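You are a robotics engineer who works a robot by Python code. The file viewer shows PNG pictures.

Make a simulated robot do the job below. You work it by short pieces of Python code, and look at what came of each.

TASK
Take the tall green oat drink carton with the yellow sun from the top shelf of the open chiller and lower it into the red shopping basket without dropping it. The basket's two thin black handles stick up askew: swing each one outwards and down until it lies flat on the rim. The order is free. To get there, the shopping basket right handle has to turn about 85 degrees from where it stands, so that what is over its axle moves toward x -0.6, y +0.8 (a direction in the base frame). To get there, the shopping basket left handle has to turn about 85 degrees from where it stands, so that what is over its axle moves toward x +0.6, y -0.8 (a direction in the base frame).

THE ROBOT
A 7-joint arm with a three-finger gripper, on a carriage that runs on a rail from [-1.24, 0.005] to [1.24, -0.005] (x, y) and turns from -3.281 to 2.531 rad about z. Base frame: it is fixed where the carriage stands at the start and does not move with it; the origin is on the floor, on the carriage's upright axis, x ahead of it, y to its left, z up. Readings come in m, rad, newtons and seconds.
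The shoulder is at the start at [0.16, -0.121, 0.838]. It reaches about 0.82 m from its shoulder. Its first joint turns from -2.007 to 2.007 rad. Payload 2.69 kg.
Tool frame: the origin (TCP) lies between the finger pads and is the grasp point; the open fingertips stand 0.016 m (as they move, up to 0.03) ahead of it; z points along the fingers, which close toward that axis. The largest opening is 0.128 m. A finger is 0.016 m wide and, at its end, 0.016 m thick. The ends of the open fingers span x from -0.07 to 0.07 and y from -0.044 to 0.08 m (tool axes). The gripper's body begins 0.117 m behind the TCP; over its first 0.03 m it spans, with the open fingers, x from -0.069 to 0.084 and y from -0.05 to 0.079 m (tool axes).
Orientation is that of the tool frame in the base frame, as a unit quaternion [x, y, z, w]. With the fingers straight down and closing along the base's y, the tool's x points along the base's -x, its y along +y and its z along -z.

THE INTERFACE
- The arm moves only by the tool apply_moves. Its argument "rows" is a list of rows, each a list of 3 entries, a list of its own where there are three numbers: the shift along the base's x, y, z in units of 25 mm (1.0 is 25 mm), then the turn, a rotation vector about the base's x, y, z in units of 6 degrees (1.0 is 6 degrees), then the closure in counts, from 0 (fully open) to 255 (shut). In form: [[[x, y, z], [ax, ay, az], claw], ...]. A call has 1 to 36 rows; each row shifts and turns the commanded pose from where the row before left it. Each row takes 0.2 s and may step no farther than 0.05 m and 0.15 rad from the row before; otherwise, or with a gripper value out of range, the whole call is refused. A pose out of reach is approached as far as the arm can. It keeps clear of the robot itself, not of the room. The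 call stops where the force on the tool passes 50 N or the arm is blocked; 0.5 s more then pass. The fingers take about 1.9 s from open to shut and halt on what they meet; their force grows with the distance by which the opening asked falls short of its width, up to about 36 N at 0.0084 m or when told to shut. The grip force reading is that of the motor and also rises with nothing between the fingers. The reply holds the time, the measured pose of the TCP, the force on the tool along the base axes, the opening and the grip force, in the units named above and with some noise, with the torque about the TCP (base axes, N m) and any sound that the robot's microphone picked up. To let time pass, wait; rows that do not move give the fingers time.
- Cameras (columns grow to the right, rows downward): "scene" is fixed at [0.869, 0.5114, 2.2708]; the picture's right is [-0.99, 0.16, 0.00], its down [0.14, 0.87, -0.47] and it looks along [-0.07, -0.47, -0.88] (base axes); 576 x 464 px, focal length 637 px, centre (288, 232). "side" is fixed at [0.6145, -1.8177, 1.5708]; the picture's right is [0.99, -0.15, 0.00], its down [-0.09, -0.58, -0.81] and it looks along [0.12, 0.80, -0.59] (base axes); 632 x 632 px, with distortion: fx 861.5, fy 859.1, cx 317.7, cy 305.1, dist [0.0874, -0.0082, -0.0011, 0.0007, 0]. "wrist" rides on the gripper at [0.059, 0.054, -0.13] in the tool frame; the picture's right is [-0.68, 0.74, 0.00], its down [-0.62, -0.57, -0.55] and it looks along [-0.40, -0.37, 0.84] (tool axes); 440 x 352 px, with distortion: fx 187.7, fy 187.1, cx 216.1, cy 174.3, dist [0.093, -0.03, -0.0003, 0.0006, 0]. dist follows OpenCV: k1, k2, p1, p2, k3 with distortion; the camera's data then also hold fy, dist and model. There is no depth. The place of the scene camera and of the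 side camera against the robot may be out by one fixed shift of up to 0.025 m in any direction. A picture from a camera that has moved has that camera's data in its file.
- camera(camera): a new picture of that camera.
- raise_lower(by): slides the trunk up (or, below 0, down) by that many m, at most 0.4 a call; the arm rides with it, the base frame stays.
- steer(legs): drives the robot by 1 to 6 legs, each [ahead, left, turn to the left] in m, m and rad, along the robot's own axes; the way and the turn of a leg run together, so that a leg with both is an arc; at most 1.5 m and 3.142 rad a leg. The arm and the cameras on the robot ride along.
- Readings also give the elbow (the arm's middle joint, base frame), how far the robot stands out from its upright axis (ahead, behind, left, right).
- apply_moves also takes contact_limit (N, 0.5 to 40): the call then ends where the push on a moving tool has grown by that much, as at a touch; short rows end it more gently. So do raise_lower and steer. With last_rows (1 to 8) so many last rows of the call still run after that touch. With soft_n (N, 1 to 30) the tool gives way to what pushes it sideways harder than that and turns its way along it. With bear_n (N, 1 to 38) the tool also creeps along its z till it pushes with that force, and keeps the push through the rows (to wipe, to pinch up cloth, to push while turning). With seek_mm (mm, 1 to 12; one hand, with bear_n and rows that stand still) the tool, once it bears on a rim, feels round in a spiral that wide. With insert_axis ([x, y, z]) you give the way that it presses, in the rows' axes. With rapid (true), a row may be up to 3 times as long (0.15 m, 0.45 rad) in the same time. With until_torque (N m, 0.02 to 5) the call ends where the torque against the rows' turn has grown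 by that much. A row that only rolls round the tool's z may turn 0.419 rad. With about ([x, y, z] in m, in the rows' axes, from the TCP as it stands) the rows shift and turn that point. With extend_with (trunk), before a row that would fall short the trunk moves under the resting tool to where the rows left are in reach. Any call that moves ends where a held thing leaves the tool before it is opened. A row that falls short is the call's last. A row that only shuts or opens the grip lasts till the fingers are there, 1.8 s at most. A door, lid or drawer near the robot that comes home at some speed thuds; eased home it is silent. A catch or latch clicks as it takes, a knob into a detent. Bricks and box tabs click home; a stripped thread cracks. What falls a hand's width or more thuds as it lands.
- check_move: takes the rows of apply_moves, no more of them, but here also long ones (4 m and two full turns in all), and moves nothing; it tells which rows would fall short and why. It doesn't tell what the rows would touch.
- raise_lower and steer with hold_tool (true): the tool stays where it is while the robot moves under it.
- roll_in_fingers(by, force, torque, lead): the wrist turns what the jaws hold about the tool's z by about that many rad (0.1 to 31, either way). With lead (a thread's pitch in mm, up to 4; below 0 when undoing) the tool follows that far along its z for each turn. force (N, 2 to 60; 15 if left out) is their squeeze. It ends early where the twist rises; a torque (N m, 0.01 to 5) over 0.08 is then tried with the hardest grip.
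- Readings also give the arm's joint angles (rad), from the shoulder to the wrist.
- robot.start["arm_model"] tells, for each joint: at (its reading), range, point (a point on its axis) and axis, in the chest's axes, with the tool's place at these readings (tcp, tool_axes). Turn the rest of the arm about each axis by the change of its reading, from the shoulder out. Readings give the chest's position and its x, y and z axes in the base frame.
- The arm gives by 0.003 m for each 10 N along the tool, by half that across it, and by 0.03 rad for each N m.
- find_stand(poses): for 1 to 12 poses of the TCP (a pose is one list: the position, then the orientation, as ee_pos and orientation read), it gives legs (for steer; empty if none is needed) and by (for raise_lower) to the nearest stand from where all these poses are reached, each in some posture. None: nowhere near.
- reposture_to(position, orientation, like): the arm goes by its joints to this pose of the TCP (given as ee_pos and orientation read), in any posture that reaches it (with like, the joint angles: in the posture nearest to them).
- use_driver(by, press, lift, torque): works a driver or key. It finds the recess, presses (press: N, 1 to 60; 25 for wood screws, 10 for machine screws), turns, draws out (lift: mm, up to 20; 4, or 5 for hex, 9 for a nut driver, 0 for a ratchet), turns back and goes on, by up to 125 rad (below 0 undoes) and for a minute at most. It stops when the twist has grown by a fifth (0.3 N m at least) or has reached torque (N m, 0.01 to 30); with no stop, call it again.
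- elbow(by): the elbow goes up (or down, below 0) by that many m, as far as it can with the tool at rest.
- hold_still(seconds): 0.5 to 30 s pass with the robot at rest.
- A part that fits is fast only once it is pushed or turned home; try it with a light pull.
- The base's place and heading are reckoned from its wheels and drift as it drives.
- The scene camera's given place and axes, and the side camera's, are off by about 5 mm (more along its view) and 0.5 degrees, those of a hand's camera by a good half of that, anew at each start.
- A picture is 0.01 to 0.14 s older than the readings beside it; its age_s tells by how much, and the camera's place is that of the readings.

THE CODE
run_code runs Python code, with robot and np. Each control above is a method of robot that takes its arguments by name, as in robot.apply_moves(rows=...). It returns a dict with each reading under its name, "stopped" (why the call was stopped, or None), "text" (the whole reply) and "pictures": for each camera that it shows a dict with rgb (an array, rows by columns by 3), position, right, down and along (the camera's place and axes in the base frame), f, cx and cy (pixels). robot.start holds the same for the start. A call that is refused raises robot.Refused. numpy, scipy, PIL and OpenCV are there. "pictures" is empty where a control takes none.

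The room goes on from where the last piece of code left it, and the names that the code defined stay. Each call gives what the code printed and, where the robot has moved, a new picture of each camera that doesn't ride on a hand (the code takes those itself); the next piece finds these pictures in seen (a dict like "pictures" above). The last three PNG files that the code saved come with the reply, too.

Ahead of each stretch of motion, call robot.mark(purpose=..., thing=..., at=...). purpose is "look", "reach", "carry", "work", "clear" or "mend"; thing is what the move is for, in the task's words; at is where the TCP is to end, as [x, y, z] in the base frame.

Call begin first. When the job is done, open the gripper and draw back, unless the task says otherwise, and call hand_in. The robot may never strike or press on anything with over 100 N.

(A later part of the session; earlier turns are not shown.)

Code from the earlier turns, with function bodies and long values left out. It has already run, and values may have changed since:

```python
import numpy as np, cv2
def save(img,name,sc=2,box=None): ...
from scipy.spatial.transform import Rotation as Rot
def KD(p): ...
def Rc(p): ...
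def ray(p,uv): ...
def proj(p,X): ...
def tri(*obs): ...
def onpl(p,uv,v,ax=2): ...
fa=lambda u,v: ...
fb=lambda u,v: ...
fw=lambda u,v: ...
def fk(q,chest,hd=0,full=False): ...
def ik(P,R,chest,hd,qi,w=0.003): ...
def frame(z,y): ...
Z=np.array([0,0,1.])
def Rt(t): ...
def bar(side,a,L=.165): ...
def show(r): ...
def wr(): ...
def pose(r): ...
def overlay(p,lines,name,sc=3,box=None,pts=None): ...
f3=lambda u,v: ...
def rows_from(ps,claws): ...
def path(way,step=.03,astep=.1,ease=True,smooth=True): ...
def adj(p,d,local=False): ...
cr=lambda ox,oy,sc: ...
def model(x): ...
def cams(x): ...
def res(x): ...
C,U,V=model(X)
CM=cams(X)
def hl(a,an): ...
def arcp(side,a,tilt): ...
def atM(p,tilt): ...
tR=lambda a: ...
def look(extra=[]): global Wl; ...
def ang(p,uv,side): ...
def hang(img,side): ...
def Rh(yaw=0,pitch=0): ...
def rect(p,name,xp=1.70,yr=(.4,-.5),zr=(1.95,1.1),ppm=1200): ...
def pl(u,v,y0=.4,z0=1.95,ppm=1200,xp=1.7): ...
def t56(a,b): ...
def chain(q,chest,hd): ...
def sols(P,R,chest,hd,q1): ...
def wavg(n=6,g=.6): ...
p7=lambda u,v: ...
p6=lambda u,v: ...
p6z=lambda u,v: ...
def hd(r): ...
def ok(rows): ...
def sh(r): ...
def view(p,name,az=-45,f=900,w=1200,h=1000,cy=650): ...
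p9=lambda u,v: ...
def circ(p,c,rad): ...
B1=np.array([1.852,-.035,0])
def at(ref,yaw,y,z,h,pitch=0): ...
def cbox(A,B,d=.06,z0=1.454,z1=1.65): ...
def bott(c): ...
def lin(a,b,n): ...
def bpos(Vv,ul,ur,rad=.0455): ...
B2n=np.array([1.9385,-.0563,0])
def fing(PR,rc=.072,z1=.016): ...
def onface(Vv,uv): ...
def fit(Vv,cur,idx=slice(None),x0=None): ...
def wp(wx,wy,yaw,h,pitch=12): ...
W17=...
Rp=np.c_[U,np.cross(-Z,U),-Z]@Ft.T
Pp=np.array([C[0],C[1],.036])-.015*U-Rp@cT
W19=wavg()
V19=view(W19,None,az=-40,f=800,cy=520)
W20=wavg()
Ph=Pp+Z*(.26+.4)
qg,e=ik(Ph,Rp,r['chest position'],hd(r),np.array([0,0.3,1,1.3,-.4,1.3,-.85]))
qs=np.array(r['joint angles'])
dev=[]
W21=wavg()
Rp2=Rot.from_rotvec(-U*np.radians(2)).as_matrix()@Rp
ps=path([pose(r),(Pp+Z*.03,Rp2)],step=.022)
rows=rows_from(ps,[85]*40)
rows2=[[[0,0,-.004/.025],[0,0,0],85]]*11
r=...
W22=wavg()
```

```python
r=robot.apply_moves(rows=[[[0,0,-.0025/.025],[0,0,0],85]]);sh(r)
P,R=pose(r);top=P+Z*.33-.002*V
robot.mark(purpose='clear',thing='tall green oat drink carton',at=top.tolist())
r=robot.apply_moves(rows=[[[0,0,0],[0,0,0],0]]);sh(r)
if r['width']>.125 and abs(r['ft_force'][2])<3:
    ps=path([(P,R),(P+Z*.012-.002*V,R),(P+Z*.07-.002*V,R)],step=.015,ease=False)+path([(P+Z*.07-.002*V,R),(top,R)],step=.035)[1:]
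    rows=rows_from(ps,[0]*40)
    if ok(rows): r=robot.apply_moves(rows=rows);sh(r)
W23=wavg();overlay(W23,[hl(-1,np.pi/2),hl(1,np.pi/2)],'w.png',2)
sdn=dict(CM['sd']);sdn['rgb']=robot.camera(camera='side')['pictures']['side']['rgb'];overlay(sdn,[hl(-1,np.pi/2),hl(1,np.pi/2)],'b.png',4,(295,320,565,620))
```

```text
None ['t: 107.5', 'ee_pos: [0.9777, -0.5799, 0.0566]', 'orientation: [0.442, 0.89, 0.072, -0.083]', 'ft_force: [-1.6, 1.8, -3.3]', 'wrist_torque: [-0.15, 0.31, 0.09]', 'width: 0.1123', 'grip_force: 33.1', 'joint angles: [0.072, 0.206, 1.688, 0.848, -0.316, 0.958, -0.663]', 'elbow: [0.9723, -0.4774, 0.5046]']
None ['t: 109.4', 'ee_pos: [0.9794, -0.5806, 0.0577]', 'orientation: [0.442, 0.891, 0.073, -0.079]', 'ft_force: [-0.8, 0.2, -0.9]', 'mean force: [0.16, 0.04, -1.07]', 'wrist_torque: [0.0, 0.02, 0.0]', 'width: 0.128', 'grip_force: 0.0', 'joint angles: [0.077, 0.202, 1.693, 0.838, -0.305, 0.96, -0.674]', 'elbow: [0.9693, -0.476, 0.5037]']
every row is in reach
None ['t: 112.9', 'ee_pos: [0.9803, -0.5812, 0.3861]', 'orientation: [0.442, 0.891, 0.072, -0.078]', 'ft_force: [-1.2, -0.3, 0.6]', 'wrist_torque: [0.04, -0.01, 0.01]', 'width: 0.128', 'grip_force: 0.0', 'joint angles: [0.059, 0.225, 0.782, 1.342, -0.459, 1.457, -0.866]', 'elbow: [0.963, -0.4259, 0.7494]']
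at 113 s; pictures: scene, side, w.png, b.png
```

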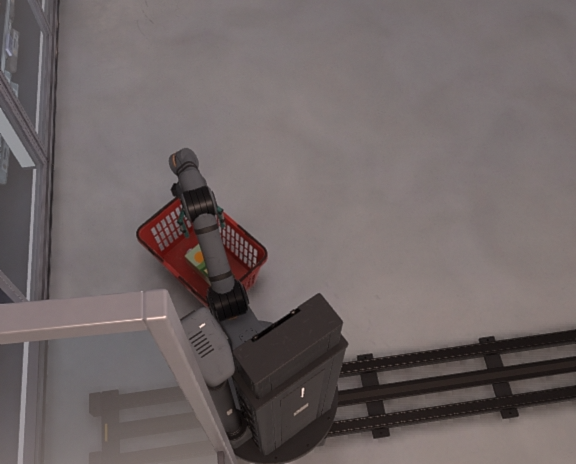

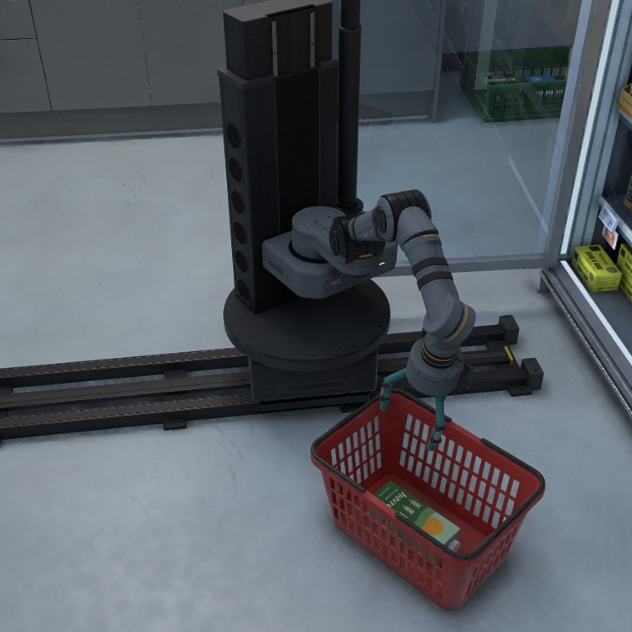

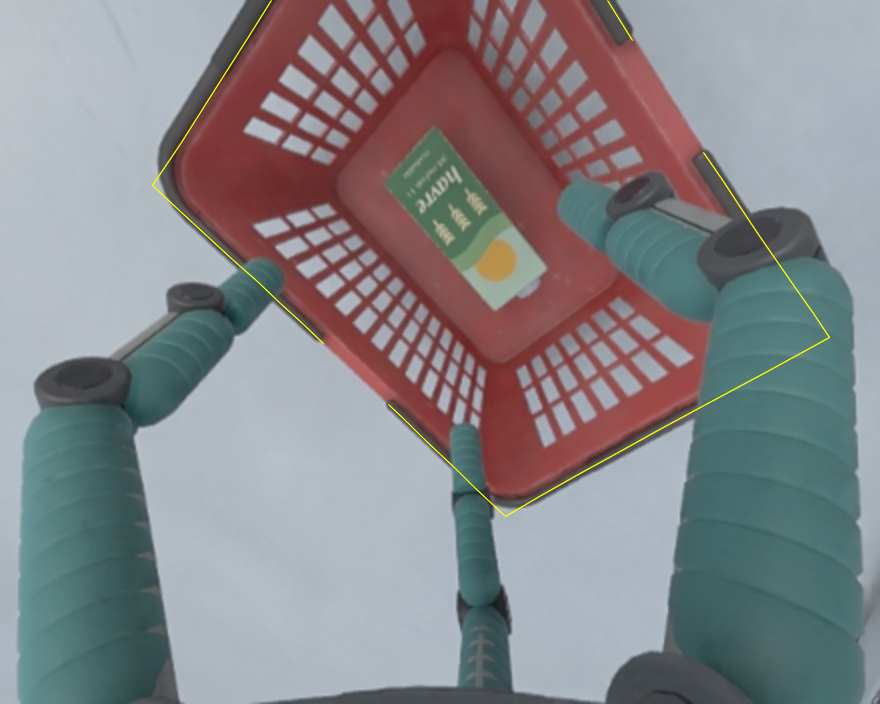

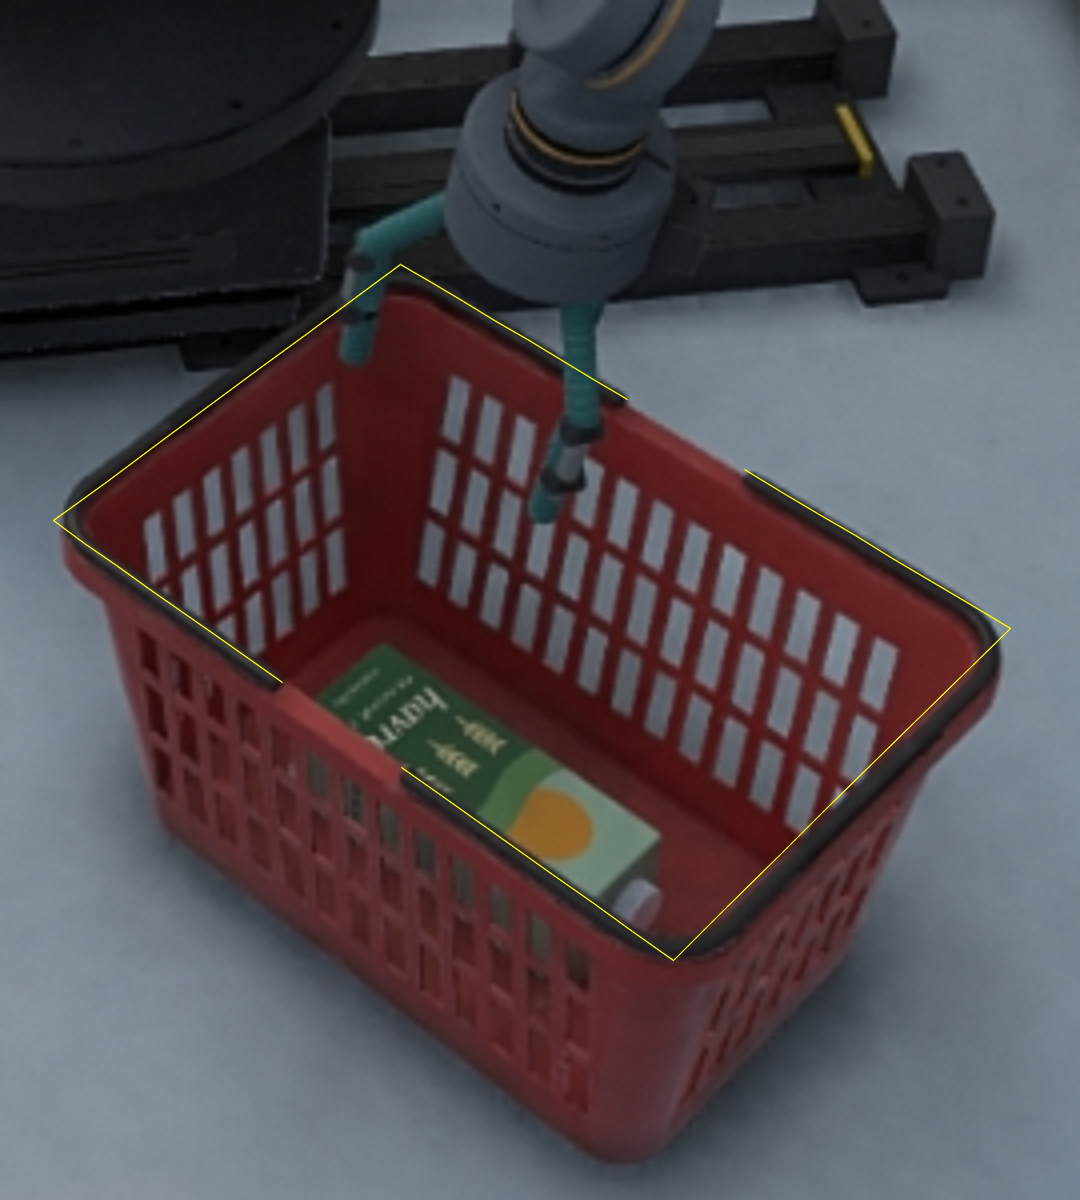

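Request:
hand_in()

```text
Handed in.
```

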